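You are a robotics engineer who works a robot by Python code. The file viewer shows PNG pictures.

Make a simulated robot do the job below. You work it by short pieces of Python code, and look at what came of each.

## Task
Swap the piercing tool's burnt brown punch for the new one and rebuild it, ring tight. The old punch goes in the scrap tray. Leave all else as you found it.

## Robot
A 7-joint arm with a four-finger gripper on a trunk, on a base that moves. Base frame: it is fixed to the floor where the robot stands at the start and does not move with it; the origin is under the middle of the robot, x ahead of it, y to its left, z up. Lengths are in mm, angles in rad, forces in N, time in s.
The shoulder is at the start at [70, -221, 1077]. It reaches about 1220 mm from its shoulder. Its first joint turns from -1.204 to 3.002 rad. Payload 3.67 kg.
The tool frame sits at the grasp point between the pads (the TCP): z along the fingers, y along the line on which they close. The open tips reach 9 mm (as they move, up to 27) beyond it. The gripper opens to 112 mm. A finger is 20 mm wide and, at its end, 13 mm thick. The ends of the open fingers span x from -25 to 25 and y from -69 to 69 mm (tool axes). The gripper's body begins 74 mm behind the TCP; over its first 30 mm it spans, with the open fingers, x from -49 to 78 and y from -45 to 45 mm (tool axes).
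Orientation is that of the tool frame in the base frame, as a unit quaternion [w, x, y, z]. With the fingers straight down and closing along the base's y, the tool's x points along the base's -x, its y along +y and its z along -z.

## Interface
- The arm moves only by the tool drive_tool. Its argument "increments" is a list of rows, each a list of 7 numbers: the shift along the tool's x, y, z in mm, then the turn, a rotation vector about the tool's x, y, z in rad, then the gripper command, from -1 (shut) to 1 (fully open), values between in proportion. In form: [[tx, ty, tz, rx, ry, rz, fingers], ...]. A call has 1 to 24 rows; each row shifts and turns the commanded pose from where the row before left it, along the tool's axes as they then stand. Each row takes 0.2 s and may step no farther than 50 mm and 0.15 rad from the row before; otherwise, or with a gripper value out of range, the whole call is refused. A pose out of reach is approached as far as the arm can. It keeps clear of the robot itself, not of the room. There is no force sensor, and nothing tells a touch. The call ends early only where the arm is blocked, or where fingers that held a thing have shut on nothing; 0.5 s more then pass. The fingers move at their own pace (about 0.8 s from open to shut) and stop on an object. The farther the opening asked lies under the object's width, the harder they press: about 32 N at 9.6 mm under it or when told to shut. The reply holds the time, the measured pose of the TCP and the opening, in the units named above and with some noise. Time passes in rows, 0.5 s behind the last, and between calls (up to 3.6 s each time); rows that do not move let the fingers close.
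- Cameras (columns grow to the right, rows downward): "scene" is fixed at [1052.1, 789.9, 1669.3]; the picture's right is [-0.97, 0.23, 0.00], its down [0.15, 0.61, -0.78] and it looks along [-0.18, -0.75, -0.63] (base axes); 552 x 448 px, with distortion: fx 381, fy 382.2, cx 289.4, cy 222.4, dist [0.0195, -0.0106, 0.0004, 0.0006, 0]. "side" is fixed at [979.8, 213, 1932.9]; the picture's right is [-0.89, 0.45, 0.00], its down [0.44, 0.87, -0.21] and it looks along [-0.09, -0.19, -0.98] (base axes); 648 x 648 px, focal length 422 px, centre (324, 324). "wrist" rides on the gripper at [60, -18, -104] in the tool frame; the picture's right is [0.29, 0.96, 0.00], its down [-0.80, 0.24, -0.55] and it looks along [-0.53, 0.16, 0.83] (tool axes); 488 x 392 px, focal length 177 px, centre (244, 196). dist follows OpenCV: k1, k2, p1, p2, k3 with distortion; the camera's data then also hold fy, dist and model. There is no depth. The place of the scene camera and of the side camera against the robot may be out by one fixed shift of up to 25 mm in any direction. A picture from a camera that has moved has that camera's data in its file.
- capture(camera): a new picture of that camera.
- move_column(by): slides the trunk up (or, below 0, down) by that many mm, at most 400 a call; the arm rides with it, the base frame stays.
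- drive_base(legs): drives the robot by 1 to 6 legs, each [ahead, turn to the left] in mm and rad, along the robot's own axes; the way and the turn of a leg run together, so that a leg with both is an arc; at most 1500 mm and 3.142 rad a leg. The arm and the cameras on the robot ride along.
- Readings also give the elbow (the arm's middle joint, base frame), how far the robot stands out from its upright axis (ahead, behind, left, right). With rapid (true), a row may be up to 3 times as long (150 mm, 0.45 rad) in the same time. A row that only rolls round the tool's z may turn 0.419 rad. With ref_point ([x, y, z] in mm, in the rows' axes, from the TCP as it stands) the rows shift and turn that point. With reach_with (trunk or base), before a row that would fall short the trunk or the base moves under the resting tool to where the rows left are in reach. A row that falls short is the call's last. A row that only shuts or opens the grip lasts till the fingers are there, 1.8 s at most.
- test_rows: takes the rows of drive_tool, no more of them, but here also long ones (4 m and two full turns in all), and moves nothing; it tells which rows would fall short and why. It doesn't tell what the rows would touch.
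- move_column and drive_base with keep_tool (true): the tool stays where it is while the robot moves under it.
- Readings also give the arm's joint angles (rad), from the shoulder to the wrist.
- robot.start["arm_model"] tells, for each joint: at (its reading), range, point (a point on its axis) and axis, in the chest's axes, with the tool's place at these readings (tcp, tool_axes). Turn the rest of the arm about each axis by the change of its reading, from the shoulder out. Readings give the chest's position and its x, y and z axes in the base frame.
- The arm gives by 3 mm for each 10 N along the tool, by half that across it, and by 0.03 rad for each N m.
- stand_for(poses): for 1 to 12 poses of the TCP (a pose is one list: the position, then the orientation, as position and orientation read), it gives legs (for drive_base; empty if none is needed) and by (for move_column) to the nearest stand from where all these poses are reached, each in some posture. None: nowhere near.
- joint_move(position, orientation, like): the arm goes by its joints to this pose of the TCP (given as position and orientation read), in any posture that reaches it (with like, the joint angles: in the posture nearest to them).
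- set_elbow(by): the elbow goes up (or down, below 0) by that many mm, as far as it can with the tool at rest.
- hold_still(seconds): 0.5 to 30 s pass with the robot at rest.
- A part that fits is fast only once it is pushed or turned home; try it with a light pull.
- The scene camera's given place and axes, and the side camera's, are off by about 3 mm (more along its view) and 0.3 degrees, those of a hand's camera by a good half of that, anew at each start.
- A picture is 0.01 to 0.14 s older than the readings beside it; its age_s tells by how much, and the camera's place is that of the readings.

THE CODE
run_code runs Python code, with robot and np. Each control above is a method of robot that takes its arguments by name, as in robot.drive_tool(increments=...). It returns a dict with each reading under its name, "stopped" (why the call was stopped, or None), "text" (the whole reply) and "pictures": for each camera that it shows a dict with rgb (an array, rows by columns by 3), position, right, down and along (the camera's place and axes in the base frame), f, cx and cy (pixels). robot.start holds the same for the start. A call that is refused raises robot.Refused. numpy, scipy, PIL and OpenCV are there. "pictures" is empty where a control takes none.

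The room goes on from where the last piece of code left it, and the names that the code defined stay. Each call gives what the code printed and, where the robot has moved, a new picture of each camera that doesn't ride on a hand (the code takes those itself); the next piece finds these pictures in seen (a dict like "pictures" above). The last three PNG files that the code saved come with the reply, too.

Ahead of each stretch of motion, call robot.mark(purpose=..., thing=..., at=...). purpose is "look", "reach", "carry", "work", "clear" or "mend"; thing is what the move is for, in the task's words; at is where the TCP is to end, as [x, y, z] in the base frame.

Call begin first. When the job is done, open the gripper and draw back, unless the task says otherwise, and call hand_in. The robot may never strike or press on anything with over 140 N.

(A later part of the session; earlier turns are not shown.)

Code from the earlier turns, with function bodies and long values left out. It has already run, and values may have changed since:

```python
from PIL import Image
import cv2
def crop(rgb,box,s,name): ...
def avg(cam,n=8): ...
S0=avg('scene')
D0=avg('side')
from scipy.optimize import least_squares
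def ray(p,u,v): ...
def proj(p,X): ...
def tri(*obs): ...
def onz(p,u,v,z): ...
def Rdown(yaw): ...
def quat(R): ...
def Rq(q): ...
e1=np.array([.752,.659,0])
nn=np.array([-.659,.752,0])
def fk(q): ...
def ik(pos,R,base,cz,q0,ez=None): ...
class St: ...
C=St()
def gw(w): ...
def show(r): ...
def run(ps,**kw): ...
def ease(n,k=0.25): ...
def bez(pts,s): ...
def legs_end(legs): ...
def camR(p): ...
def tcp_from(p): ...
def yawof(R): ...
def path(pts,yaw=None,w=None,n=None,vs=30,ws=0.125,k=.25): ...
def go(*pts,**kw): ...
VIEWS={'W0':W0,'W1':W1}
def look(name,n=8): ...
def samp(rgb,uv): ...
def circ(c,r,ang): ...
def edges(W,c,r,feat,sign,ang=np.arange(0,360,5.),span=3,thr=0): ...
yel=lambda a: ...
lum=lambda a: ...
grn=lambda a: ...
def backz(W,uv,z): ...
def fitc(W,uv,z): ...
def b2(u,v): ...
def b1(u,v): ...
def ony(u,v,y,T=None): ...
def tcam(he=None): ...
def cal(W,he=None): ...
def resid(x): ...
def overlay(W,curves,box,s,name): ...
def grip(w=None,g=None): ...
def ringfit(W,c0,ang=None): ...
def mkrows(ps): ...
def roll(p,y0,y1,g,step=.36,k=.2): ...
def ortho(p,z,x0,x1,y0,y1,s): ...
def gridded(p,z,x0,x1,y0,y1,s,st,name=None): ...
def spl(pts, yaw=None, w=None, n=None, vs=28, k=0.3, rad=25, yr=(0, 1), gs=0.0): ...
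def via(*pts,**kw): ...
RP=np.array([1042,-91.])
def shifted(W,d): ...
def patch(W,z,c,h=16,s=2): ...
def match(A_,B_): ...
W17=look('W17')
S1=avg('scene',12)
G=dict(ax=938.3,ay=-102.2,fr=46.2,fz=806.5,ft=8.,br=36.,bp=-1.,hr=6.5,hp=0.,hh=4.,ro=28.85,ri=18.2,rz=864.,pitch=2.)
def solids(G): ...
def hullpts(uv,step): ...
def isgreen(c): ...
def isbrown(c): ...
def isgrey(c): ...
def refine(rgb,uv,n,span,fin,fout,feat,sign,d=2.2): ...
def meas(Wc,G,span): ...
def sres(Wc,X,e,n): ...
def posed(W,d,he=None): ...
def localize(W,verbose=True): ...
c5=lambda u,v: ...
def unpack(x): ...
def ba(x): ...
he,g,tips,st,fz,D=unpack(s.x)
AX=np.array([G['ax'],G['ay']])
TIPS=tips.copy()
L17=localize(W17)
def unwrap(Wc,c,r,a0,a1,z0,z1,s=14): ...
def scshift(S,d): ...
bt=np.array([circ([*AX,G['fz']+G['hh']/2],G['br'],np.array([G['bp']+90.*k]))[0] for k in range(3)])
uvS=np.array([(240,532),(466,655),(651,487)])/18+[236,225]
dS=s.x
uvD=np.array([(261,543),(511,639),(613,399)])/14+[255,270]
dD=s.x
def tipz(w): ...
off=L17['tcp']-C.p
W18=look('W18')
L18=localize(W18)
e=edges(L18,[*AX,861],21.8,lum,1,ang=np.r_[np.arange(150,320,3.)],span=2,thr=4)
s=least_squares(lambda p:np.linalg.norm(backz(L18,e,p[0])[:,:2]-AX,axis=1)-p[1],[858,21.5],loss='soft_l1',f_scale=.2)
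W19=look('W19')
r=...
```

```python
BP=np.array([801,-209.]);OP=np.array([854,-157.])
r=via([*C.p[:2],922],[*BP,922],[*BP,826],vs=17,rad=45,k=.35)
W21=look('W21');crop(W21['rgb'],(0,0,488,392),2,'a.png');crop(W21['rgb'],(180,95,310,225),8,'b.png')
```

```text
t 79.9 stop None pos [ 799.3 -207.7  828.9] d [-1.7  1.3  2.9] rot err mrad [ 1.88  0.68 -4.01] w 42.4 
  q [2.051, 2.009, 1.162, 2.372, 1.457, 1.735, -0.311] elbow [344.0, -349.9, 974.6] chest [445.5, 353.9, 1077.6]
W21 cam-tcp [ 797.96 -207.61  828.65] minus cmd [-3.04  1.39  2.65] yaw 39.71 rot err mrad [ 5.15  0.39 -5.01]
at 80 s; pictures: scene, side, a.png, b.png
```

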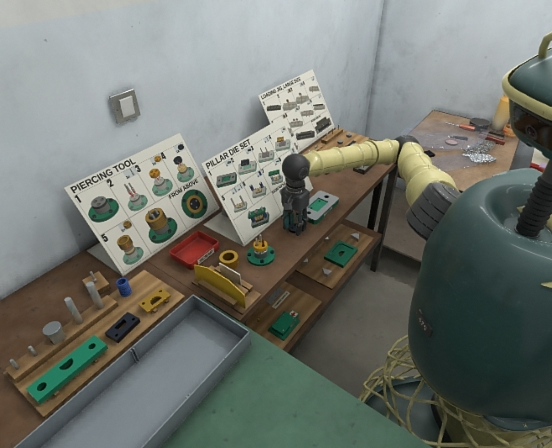

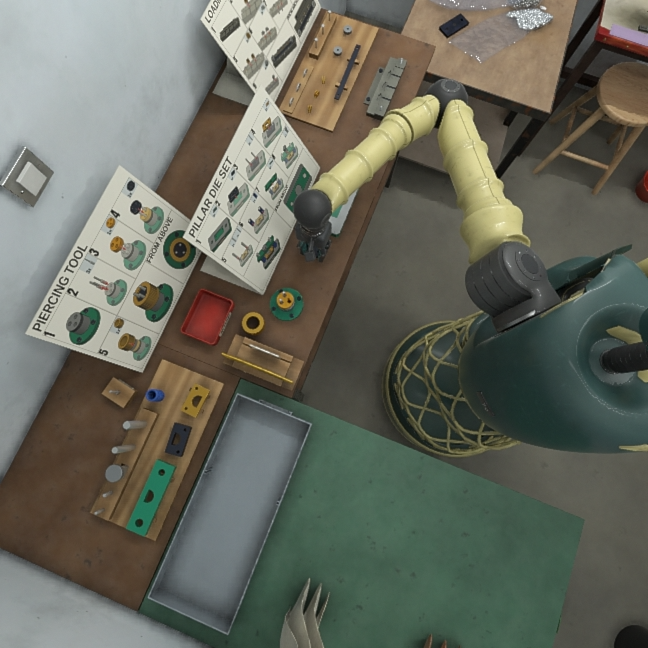

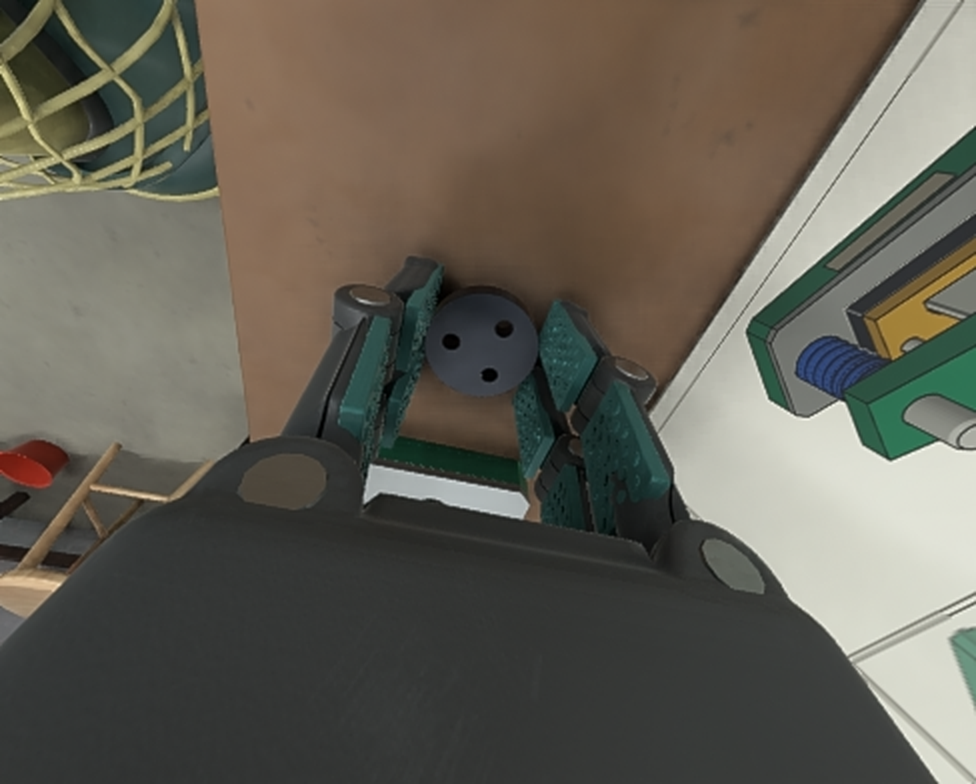

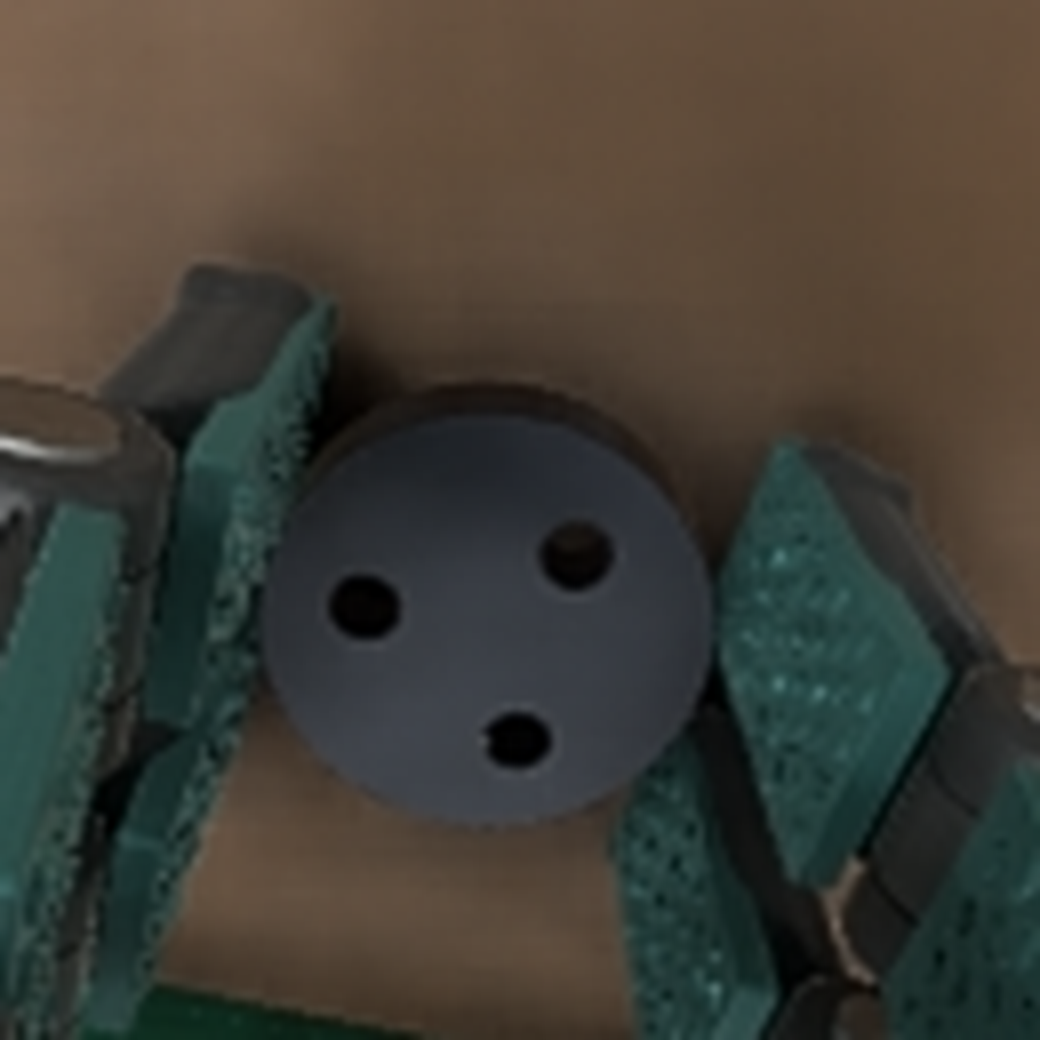

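```python
def rel_via(w,*pts,dz=0,**kw):
    p0,g0=C.p.copy(),C.g;C.p=p0+[0,0,dz];C.g=gw(w)
    first=[(C.p.copy(),C.R.copy(),g0)] if dz else []
    first+=[(C.p.copy(),C.R.copy(),C.g)]
    p2,yaw=spl(pts,**{('w' if k=='w2' else k):v for k,v in kw.items()});C.p,C.g=p0,g0
    r=run(first+p2);C.yaw=yaw;return r
CA=np.array([938.75,-103.65])
robot.mark(purpose='reach',thing='orange plate of the piercing tool',at=[*map(float,AX),870])
r=rel_via(55,[*BP,925],[*CA,925],[*CA,869.5],dz=2,vs=19,rad=22)
W22=look('W22');L22=localize(W22)
crop(W22['rgb'],(180,95,310,225),8,'a.png')
Image.fromarray(np.hstack([unwrap(L22,AX,r_,-10,120,815,870) for r_ in (21.8,22.4,23)])).save('b.png')
e=edges(L22,[*AX,853],21.8,yel,-1,ang=np.r_[np.arange(140,330,3.)],span=2,thr=4)
s=least_squares(lambda p:np.linalg.norm(backz(L22,e,p[0])[:,:2]-AX,axis=1)-p[1],[858,21.5],loss='soft_l1',f_scale=.2);print(s.x,np.median(np.abs(s.fun)),fitc(L22,e,s.x[0]))
```

```text
t 84.2 stop None pos [ 938.1 -102.7  869.1] d [-0.65  0.95 -0.4 ] rot err mrad [ 1.88  0.68 -4.01] w 54.8 
  q [1.974, 1.557, 1.201, 2.279, 1.6, 1.593, 0.017] elbow [553.2, -388.8, 1078.9] chest [446.7, 353.6, 1075.7]
W22 cam-tcp [ 937.6  -102.09  870.31] minus cmd [-1.15  1.56  0.81] yaw 39.81 rot err mrad [ 3.    1.76 -3.33]
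loc tcp [ 937.28 -101.89  869.62] d [-0.33  0.2  -0.68 -0.7   0.12  0.15] rms 0.202 [(0, 93), (1, 45), (2, 47), (3, 8)] yaw 39.82 tilt [-1.87  2.3 ]
[850.9   21.65] 0.07983401930061262 (array([ 937.96, -101.59,   21.64]), np.float64(0.06614219074741001))
at 84 s; pictures: scene, side, a.png, b.png
```

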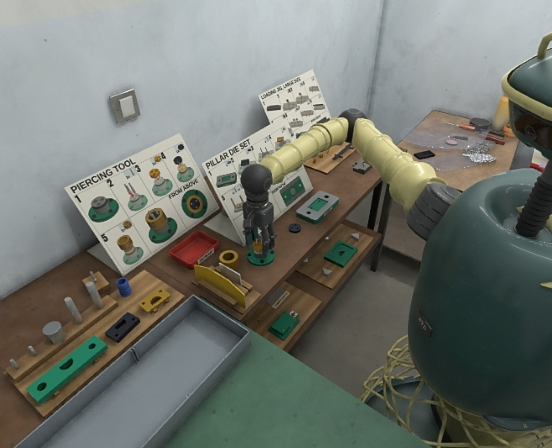

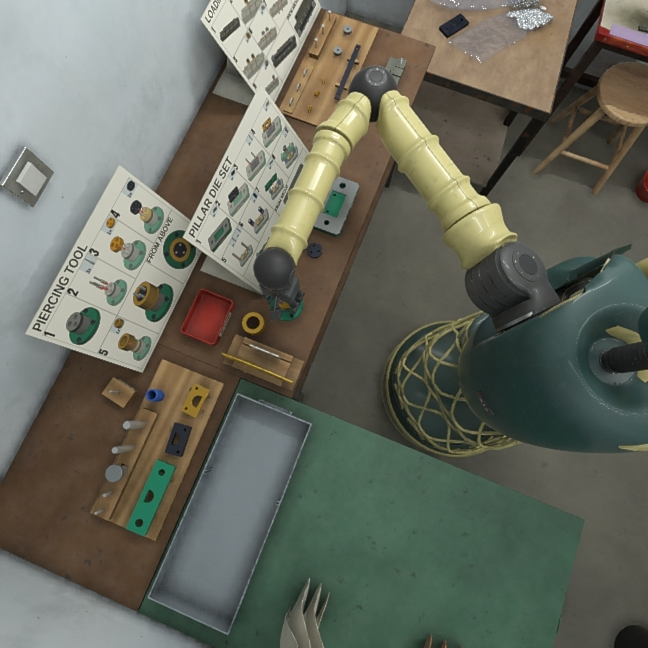

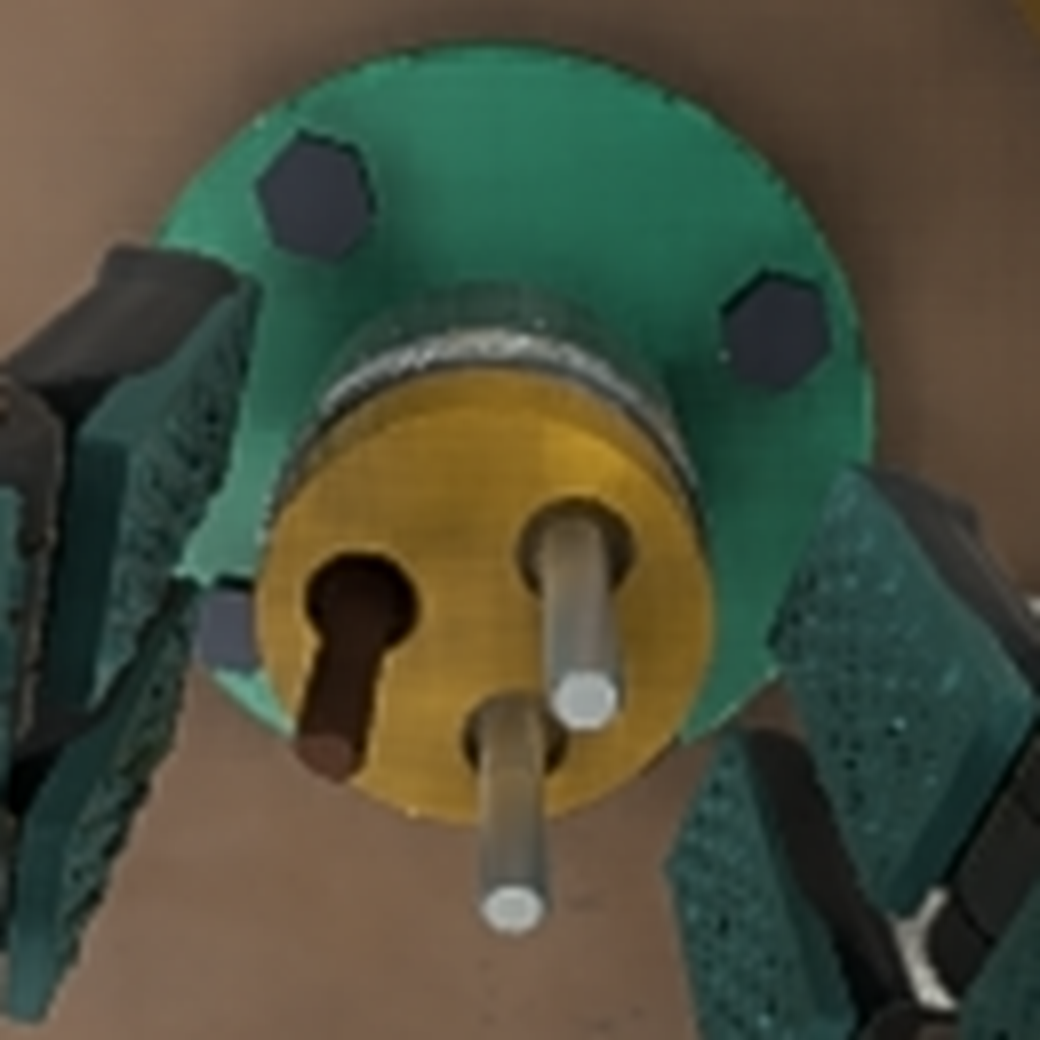

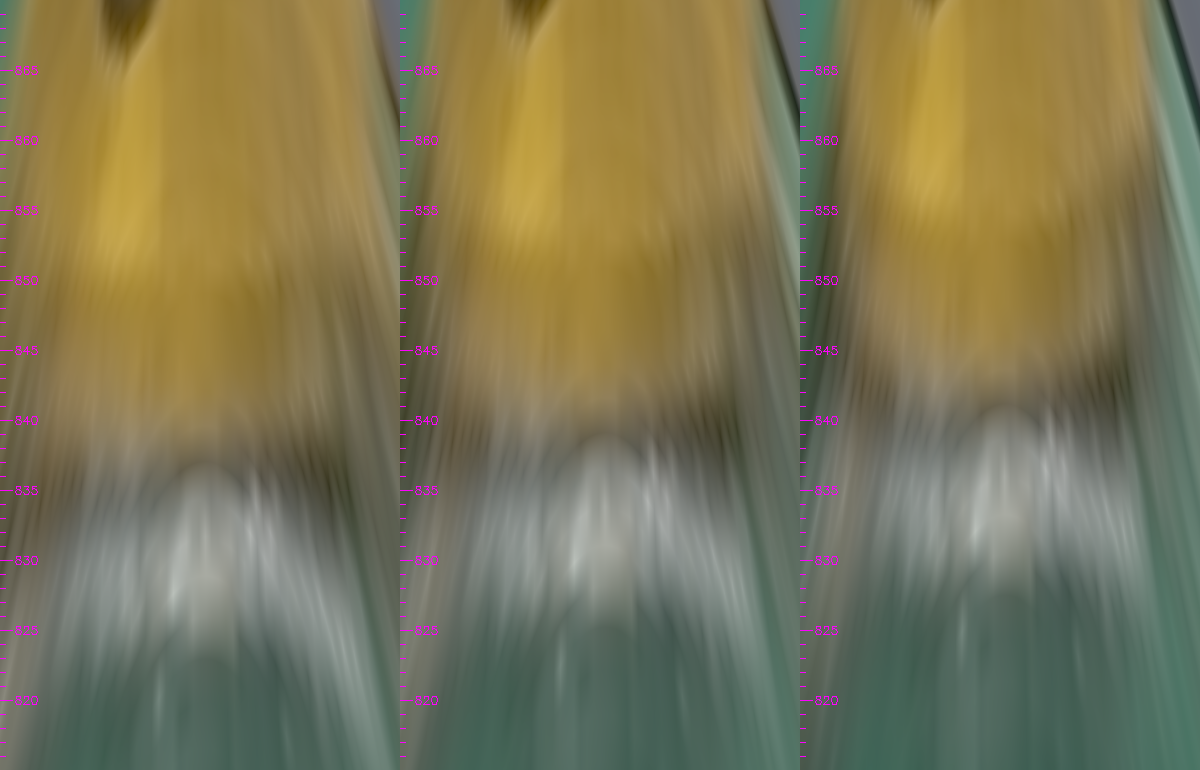

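```python
p=C.p+[.55,.35,0]
r=run([(p,C.R,C.g),(p,C.R,gw(35))])
W23=look('W23');L23=localize(W23)
if 38<r['width']<44:
    robot.mark(purpose='carry',thing='orange plate of the piercing tool',at=[854,-157,829])
    r=go(C.p+[0,0,48],n=9)
    W24=look('W24');L24=localize(W24);crop(W24['rgb'],(180,95,310,225),8,'b.png')
    S=avg('scene',8);crop(S['rgb'],(226,205,296,275),14,'c.png')
```

```text
t 85.3 stop None pos [ 938.4 -102.3  869.4] d [-0.9  1.  -0.1] rot err mrad [ 2.56 -1.2  -4.01] w 42.4 
  q [1.974, 1.557, 1.201, 2.279, 1.599, 1.592, 0.017] elbow [553.2, -388.8, 1078.9] chest [446.6, 353.8, 1075.7]
W23 cam-tcp [ 937.96 -101.79  870.55] minus cmd [-1.34  1.51  1.05] yaw 39.8 rot err mrad [ 2.97  0.16 -3.47]
loc tcp [ 937.74 -101.62  870.42] d [-0.22  0.18 -0.13  0.42  0.13  1.6 ] rms 0.22 [(0, 94), (1, 44), (2, 44)] yaw 39.89 tilt [-0.3   3.39]
t 87.4 stop None pos [ 938.6 -100.9  918.1] d [-0.7  2.4  0.6] rot err mrad [ 2.56 -1.2  -4.01] w 42.4 
  q [2.037, 1.548, 1.246, 2.271, 1.674, 1.67, 0.023] elbow [554.3, -388.7, 1087.0] chest [446.6, 353.8, 1075.7]
W24 cam-tcp [ 937.19 -100.76  915.46] minus cmd [-2.11  2.54 -2.04] yaw 39.79 rot err mrad [ 5.17  0.78 -3.62]
loc tcp [ 938.05 -100.88  916.82] d [ 0.86 -0.12  1.36 -0.16 -0.36  0.19] rms 0.176 [(0, 84), (1, 35), (2, 34)] yaw 39.8 tilt [-0.42  5.01]
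at 87 s; pictures: scene, side, b.png, c.png
```

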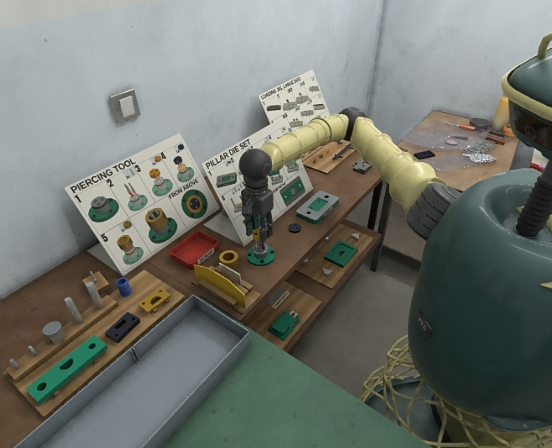

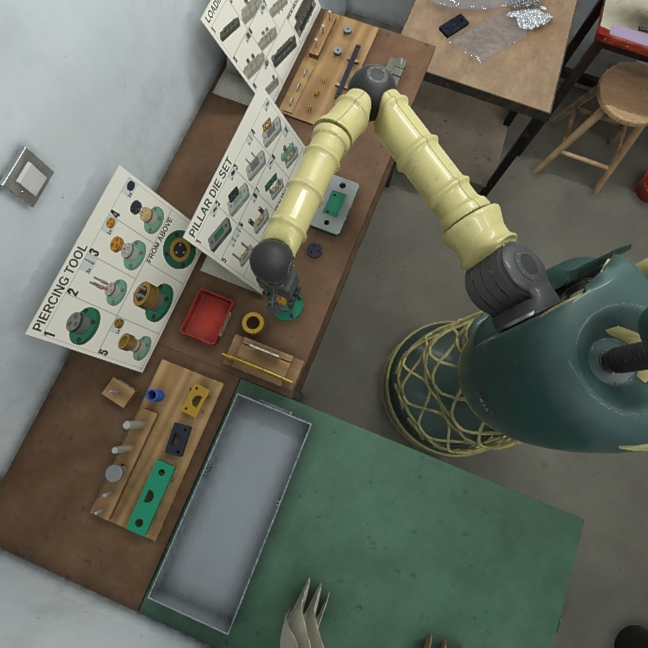

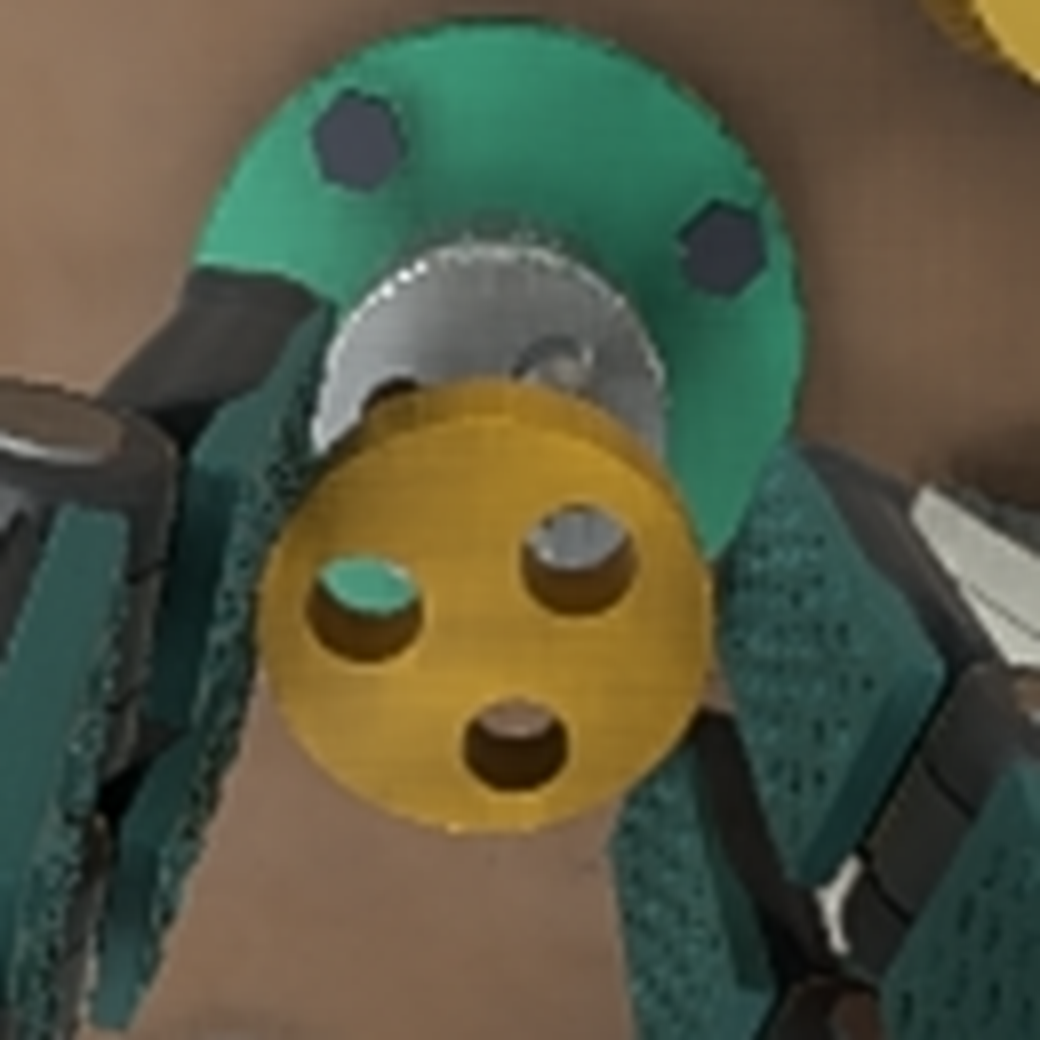

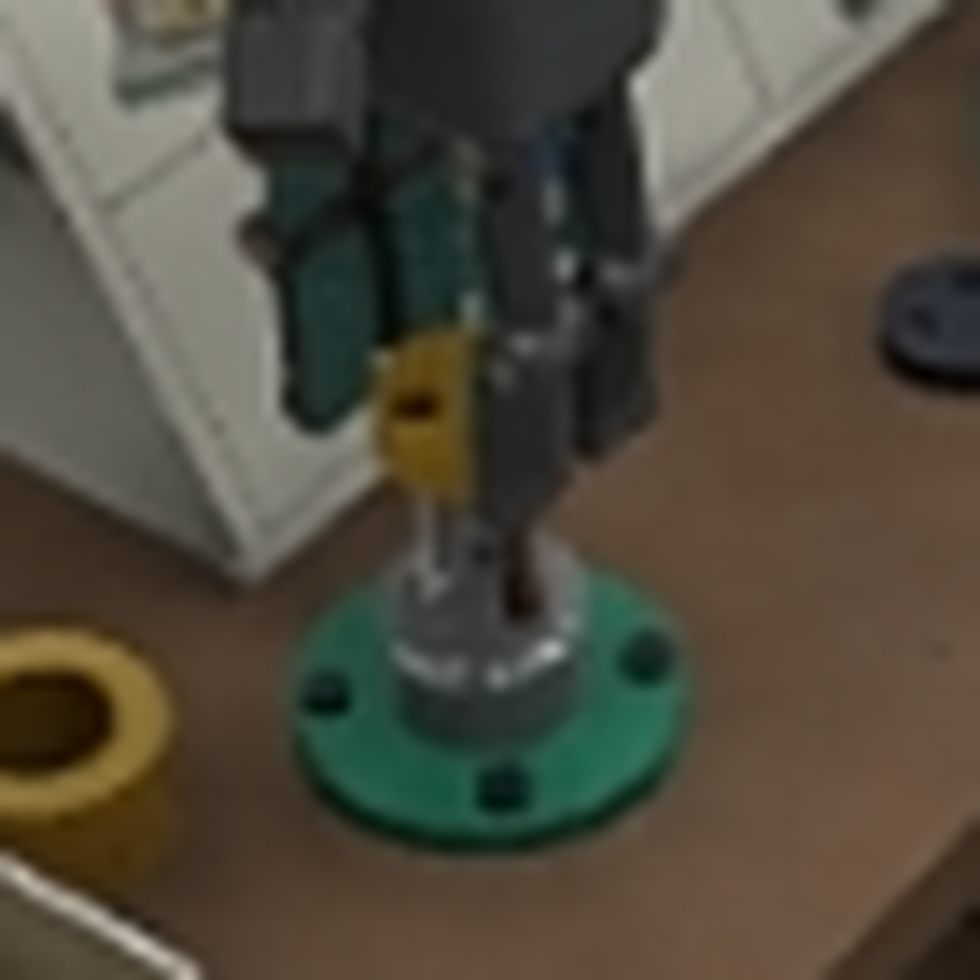

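```python
r=via([*C.p[:2],923],[*OP,923],[*OP,829.5],vs=15,rad=35,k=.35)
W25=look('W25');crop(W25['rgb'],(0,0,488,392),2,'a.png')
PY=-48.4;ux=Rdown(PY)[:,0];PX=17.5
H0=TIPS[0,:2].copy()
tp=H0-PX*ux[:2]
robot.mark(purpose='reach',thing='burnt brown punch',at=[*map(float,tp),882])
r=rel_via(55,[*OP,922],[*tp,920],vs=15,rad=35,yaw=PY,yr=(.2,1),w2=22,gs=.35)
W26=look('W26');L26=localize(W26);crop(W26['rgb'],(180,65,310,195),8,'b.png')
S2=avg('scene',8);crop(S2['rgb'],(226,205,306,275),13,'c.png')
```

```text
t 90.3 stop None pos [ 852.8 -155.3  829.8] d [-1.2  1.7  0.3] rot err mrad [ 2.56 -1.2  -4.01] w 42.4 
  q [2.0, 1.817, 1.143, 2.37, 1.494, 1.635, -0.131] elbow [428.4, -381.9, 1025.9] chest [446.3, 353.9, 1075.7]
W25 cam-tcp [ 852.14 -153.31  829.66] minus cmd [-1.86  3.69  0.16] yaw 39.72 rot err mrad [ 3.24  0.65 -4.86]
t 94.6 stop None pos [917.6 -78.2 920.2] d [-0.76  1.38  0.2 ] rot err mrad [-1.    2.64 -4.71] w 21.5 
  q [2.086, 1.548, 1.211, 2.337, 1.688, 1.677, 1.632] elbow [556.7, -388.8, 1090.9] chest [446.6, 353.7, 1075.7]
W26 cam-tcp [918.03 -77.46 920.11] minus cmd [-0.32  2.12  0.11] yaw -48.62 rot err mrad [-1.46  1.2  -3.91]
loc tcp [917.83 -77.6  920.  ] d [-0.21 -0.14 -0.11  0.57  0.24  1.3 ] rms 0.165 [(0, 154), (1, 39), (2, 12), (3, 16), (4, 36)] yaw -48.55 tilt [-1.45 -0.89]
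at 95 s; pictures: scene, side, a.png, b.png, c.png
```

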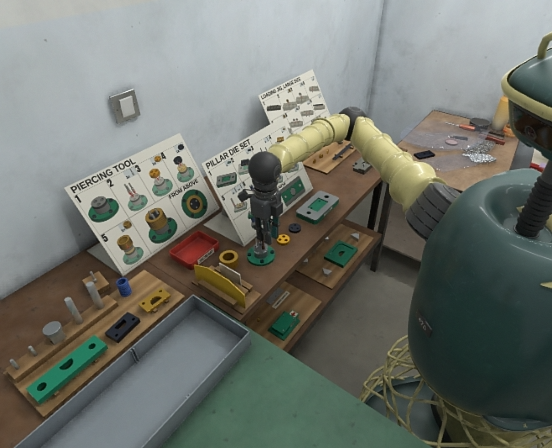

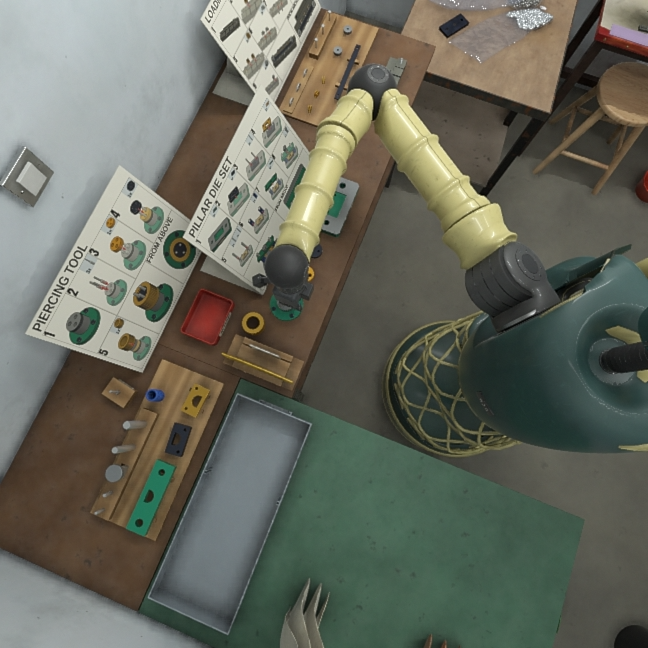

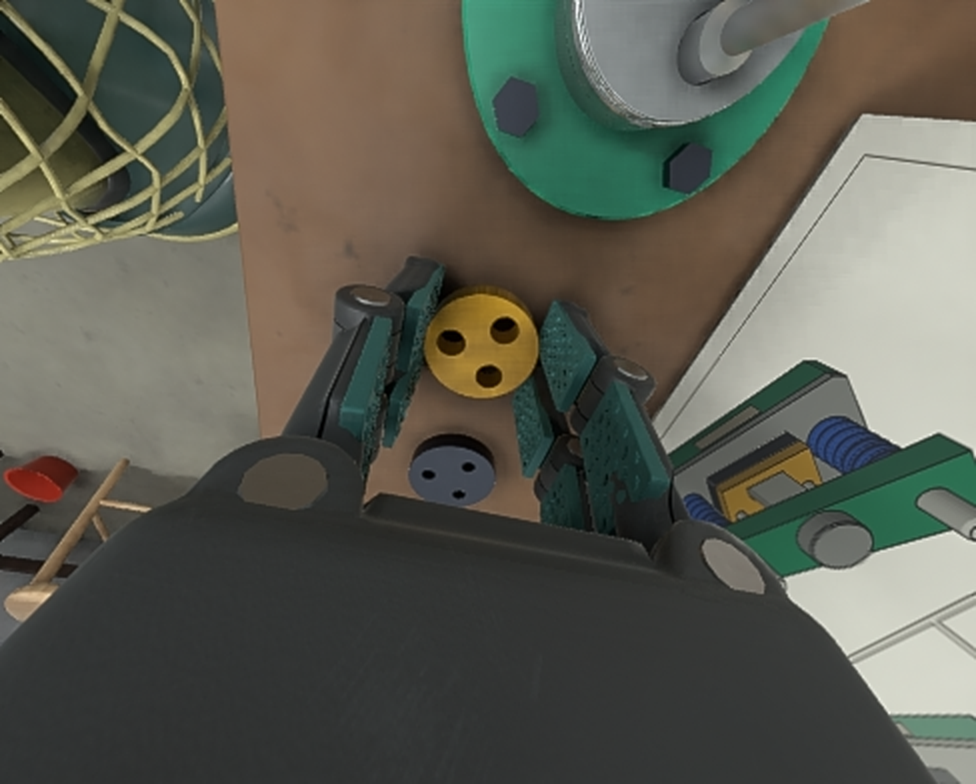

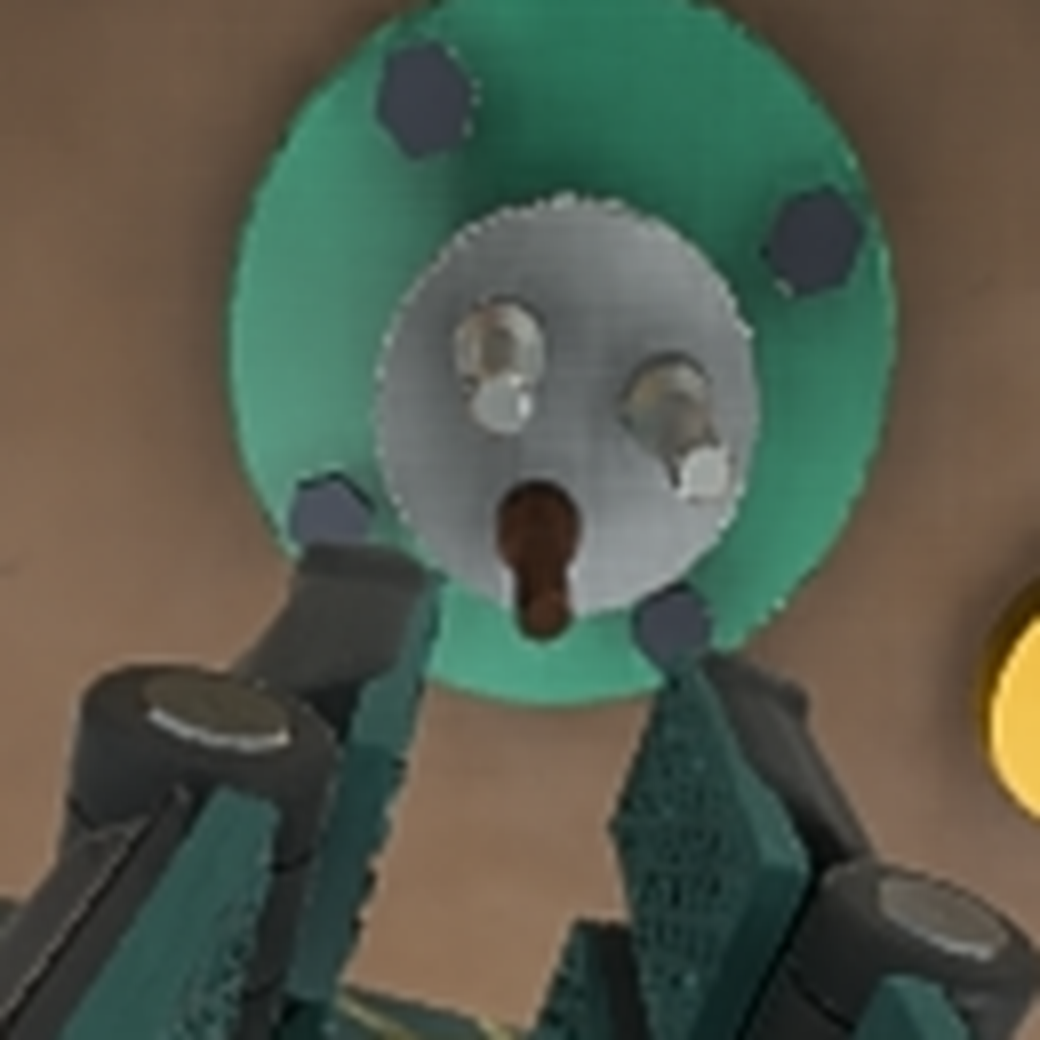

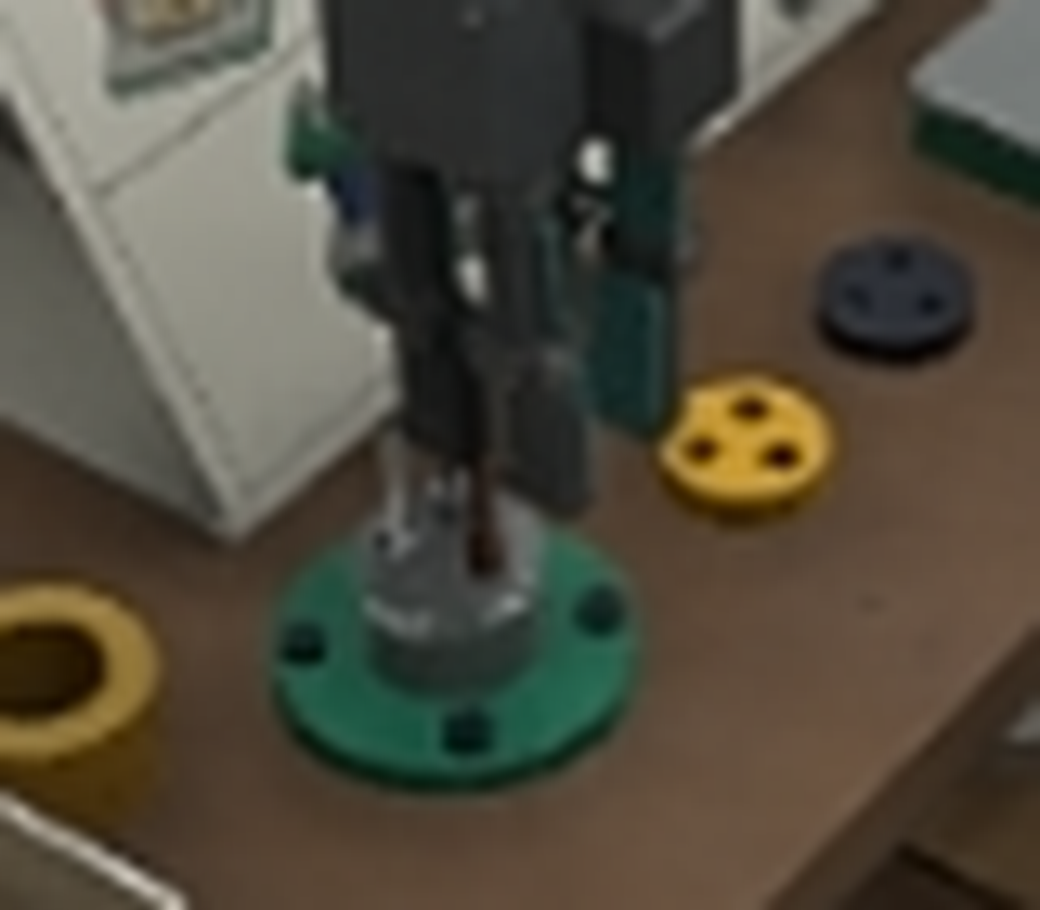

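```python
print([onz(L26,180+u/8,65+v/8,z) for u,v,z in ((544,611,878.3),(501,403,878.5),(702,473,878.5),(539,527,842))])
off=L26['tcp']-C.p;print(off)
tgt=np.array([*tp,882])-off
r=go([*tgt[:2],905],tgt,n=5)
W27=look('W27');L27=localize(W27);crop(W27['rgb'],(180,65,310,195),8,'a.png')
r=grip(g=-1)
W28=look('W28');L28=localize(W28);crop(W28['rgb'],(180,65,310,195),8,'b.png')
if r['width']>2:
    robot.mark(purpose='work',thing='burnt brown punch',at=[*map(float,tp),912])
    r=go(C.p+[0,0,8],n=3)
    W29=look('W29');L29=localize(W29);crop(W29['rgb'],(180,65,310,195),8,'c.png')
```

```text
[array([930.61, -93.05, 878.3 ]), array([949.47, -99.68, 878.5 ]), array([ 934.  , -112.85,  878.5 ]), array([930.1 , -92.93, 842.  ])]
[-0.53  1.98  0.  ]
t 96.1 stop None pos [916.4 -80.6 881.1] d [-2.49  0.97 -0.9 ] rot err mrad [ 0.82  1.82 -2.06] w 21.5 
  q [2.046, 1.56, 1.161, 2.344, 1.62, 1.616, 1.62] elbow [548.3, -387.9, 1077.3] chest [446.6, 353.8, 1075.7]
W27 cam-tcp [917.79 -78.22 881.25] minus cmd [-1.1   3.35 -0.74] yaw -48.55 rot err mrad [-0.31  1.22 -2.55]
loc tcp [917.81 -79.74 882.29] d [ 0.02 -1.53  1.04  0.04  1.05 -0.28] rms 0.158 [(0, 171), (1, 48), (4, 47)] yaw -48.56 tilt [-2.27 -0.27]
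t 96.6 stop None pos [918.9 -79.4 881. ] d [ 0.01  2.17 -1.  ] rot err mrad [ 0.82  1.82 -2.06] w 6.0 
  q [2.046, 1.559, 1.159, 2.342, 1.62, 1.614, 1.621] elbow [548.8, -386.5, 1082.6] chest [446.6, 353.8, 1075.7]
W28 cam-tcp [917.84 -78.98 881.44] minus cmd [-1.04  2.59 -0.56] yaw -48.47 rot err mrad [ 0.74  2.16 -1.16]
loc tcp [918.61 -79.21 881.82] d [ 0.77 -0.23  0.38  0.09  1.47  0.02] rms 0.169 [(0, 167), (1, 46), (2, 12), (4, 45)] yaw -48.47 tilt [-3.64  0.83]
t 97.5 stop None pos [916.8 -79.6 889.1] d [-2.09  1.97 -0.9 ] rot err mrad [ 0.82  1.82 -0.24] w 6.0 
  q [2.058, 1.559, 1.168, 2.342, 1.634, 1.627, 1.62] elbow [549.5, -388.5, 1081.3] chest [446.6, 353.8, 1075.7]
W29 cam-tcp [918.78 -79.63 889.52] minus cmd [-0.11  1.93 -0.48] yaw -48.61 rot err mrad [ 0.86 -0.23 -3.71]
loc tcp [918.55 -79.48 889.99] d [-0.22  0.16  0.47 -0.46  0.89  2.26] rms 0.181 [(0, 162), (1, 45), (2, 18), (4, 44)] yaw -48.48 tilt [-0.67  0.39]
at 98 s; pictures: scene, side, a.png, b.png, c.png
```

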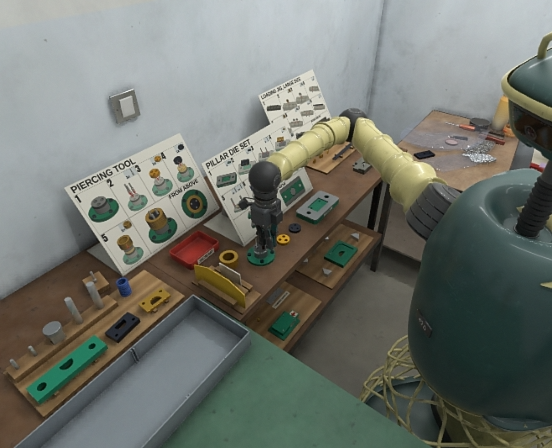

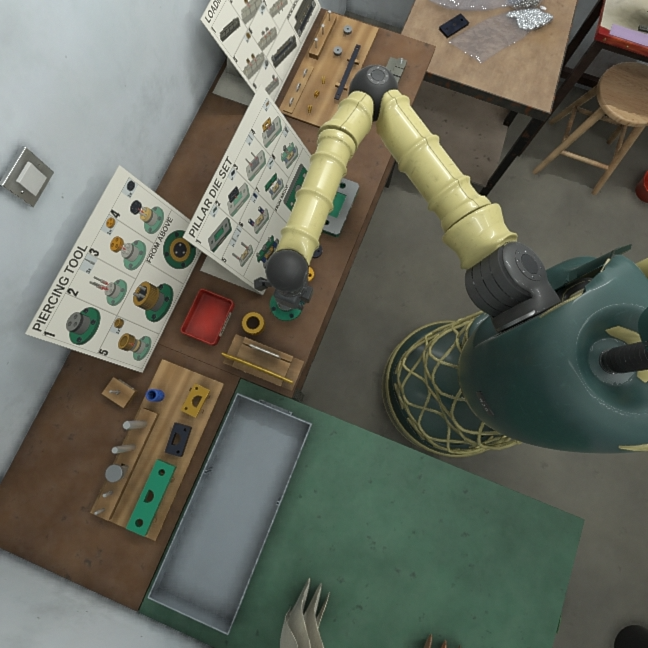

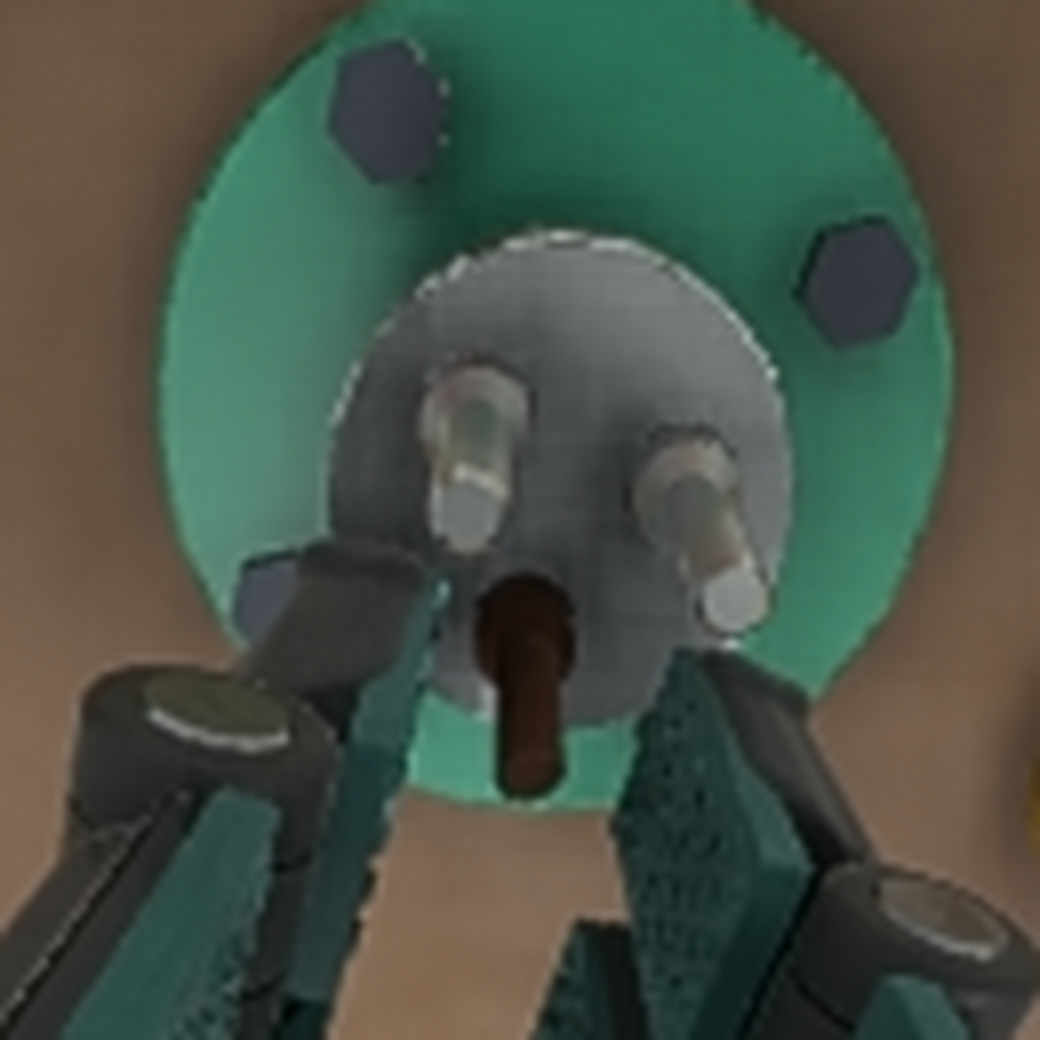

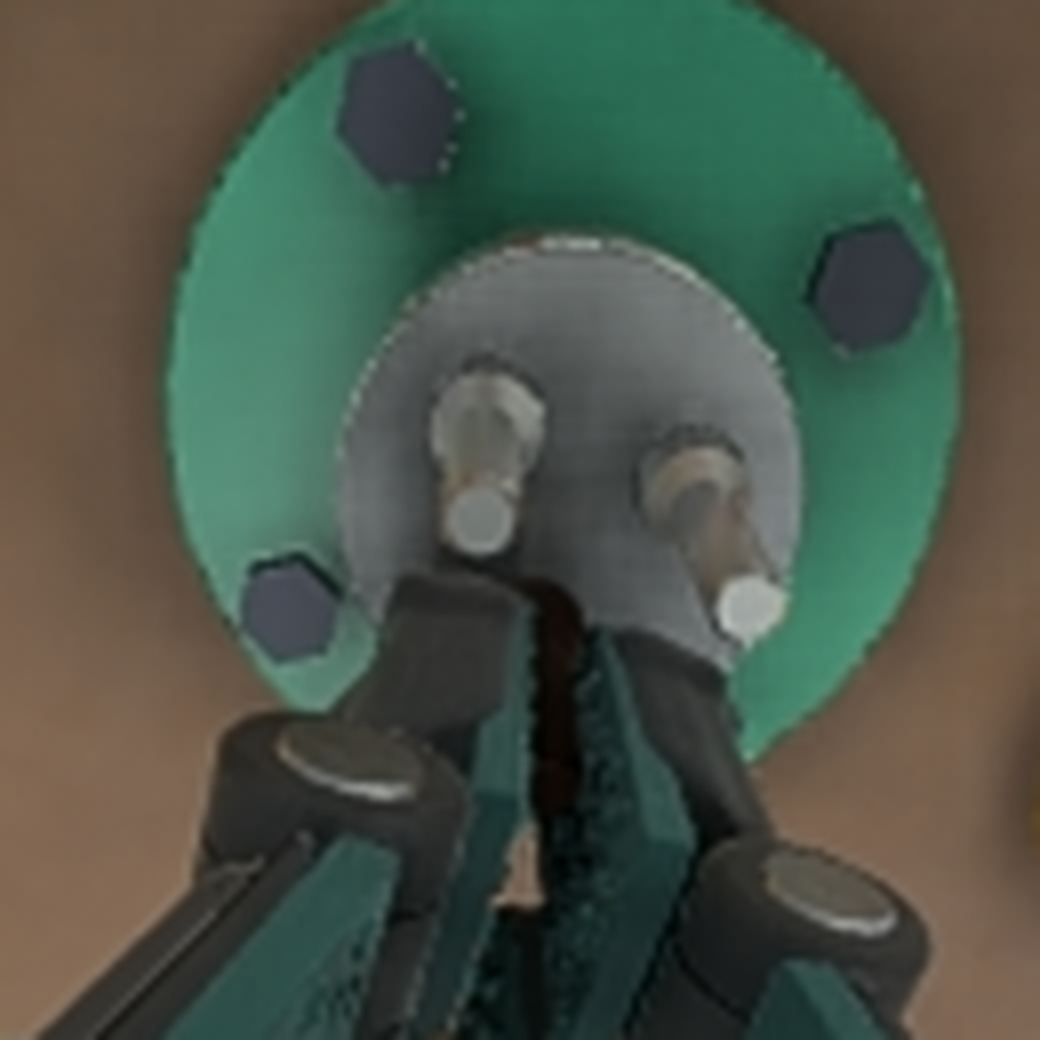

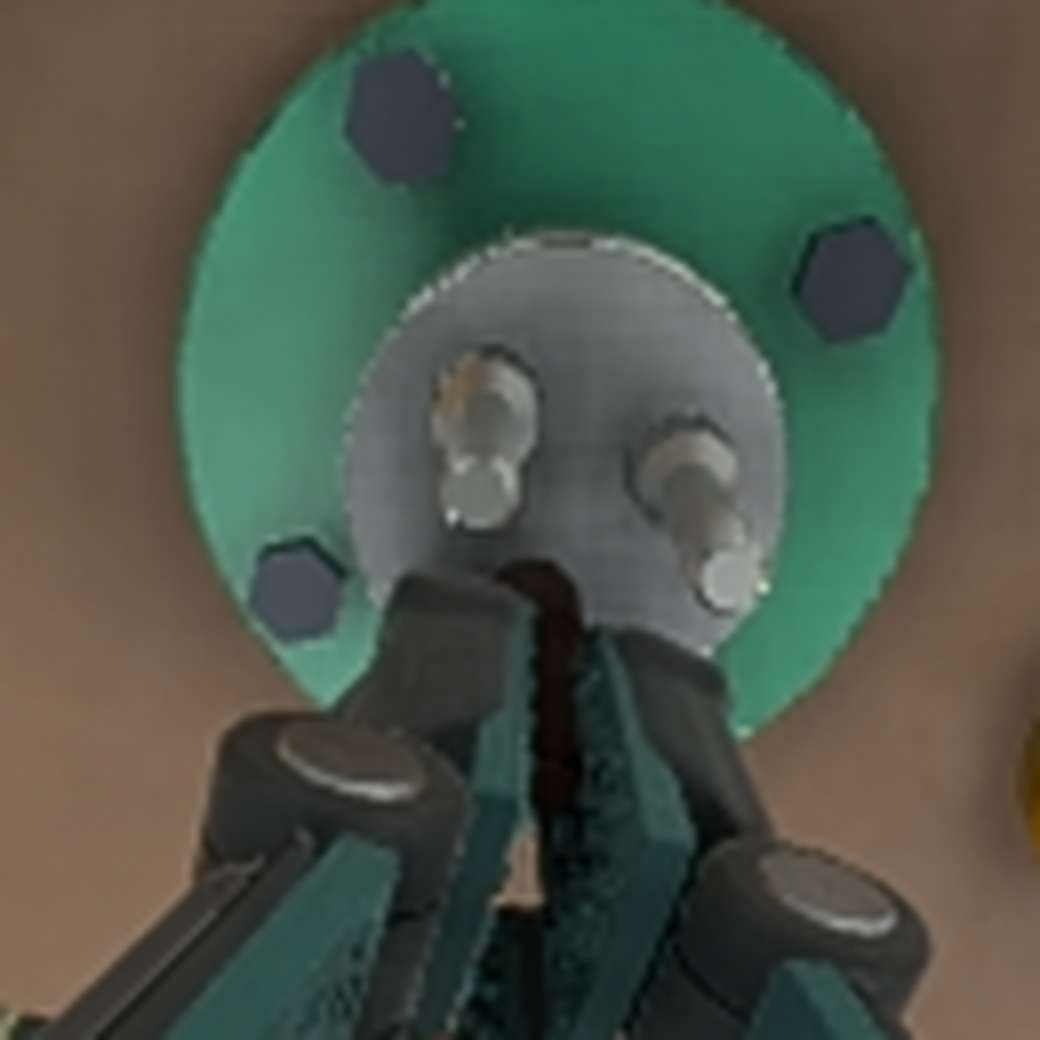

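```python
r=go(C.p+[0,0,34],n=5)
W30=look('W30');L30=localize(W30);crop(W30['rgb'],(205,80,295,180),10,'a.png')
S3=avg('scene',12);crop(S3['rgb'],(236,215,286,270),18,'c.png')
D=scshift(D0,dD)
print('tray',[onz(D,165+u/4.5,165+v/4.5,828).round() for u,v in ((160,556),(314,610),(226,812),(68,748))])
gridded(D,828,1050,1550,-300,100,2,50,'b.png')
Ss=scshift(S0,dS)
print('new tip',tri((Ss,30+428/7,255+119/7),(D,85+178/7,350+292/7)))
print('new foot',tri((Ss,30+457/7,255+182/7),(D,85+232/7,350+295/7)))
print('pillar',tri((Ss,30+420/7,255+204/7),(D,85+290/7,350+527/7)))
print('spring',tri((Ss,30+643/7,255+183/7),(D,85+465/7,350+315/7)))
for n_,a,b in [('pc TL',(55+55/6,125+377/6),(15+52/5,155+892/5)),('pc TR',(55+748/6,125+47/6),(15+522/5,155+52/5)),('pc BL',(55+408/6,125+906/6),(15+638/5,155+1088/5)),('pd TL',(55+880/6,125+235/6),(15+840/5,155+410/5))]:
    X,e=tri((Ss,*a),(D,*b));print(n_,X,e,X@e1,X@nn)
```

```text
t 98.9 stop None pos [918.3 -80.7 922.9] d [-0.59  0.87 -1.1 ] rot err mrad [-1.    2.64 -2.06] w 6.0 
  q [2.103, 1.55, 1.203, 2.332, 1.693, 1.684, 1.625] elbow [553.4, -388.1, 1091.0] chest [446.8, 353.8, 1075.7]
W30 cam-tcp [918.41 -80.11 923.45] minus cmd [-0.47  1.46 -0.55] yaw -48.52 rot err mrad [ 0.04  2.74 -2.02]
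loc tcp [919.37 -79.84 923.85] d [ 0.96  0.27  0.4  -0.18  0.18 -0.51] rms 0.169 [(0, 140), (1, 38), (2, 19), (3, 7), (4, 37)] yaw -48.54 tilt [-2.91 -0.14]
tray [array([1125., -239.,  828.]), array([1057., -167.,  828.]), array([1153.,  -80.,  828.]), array([1220., -156.,  828.])]
new tip (array([1421.87,  -79.72,  870.09]), [0.7, 0.7])
new foot (array([1421.59,  -80.15,  832.31]), [1.5, 1.5])
pillar (array([1393.37,   22.68,  923.89]), [0.4, 0.4])
spring (array([1336.71,  -27.89,  865.67]), [0.6, 0.6])
pc TL [1449.46 -214.32 1069.67] [0.4, 0.4] 948.7527139152722 -1116.3640245839547
pc TR [1138.97 -484.39 1069.2 ] [1.3, 1.3] 537.2909874465046 -1114.8383645640624
pc BL [1354.52 -104.17  810.84] [0.9, 0.9] 949.9481449178637 -970.9648804934745
pd TL [1079.47 -266.01 1063.53] [1.8, 1.8] 636.4608425323139 -911.4096155030393
at 99 s; pictures: scene, side, a.png, c.png, b.png
```

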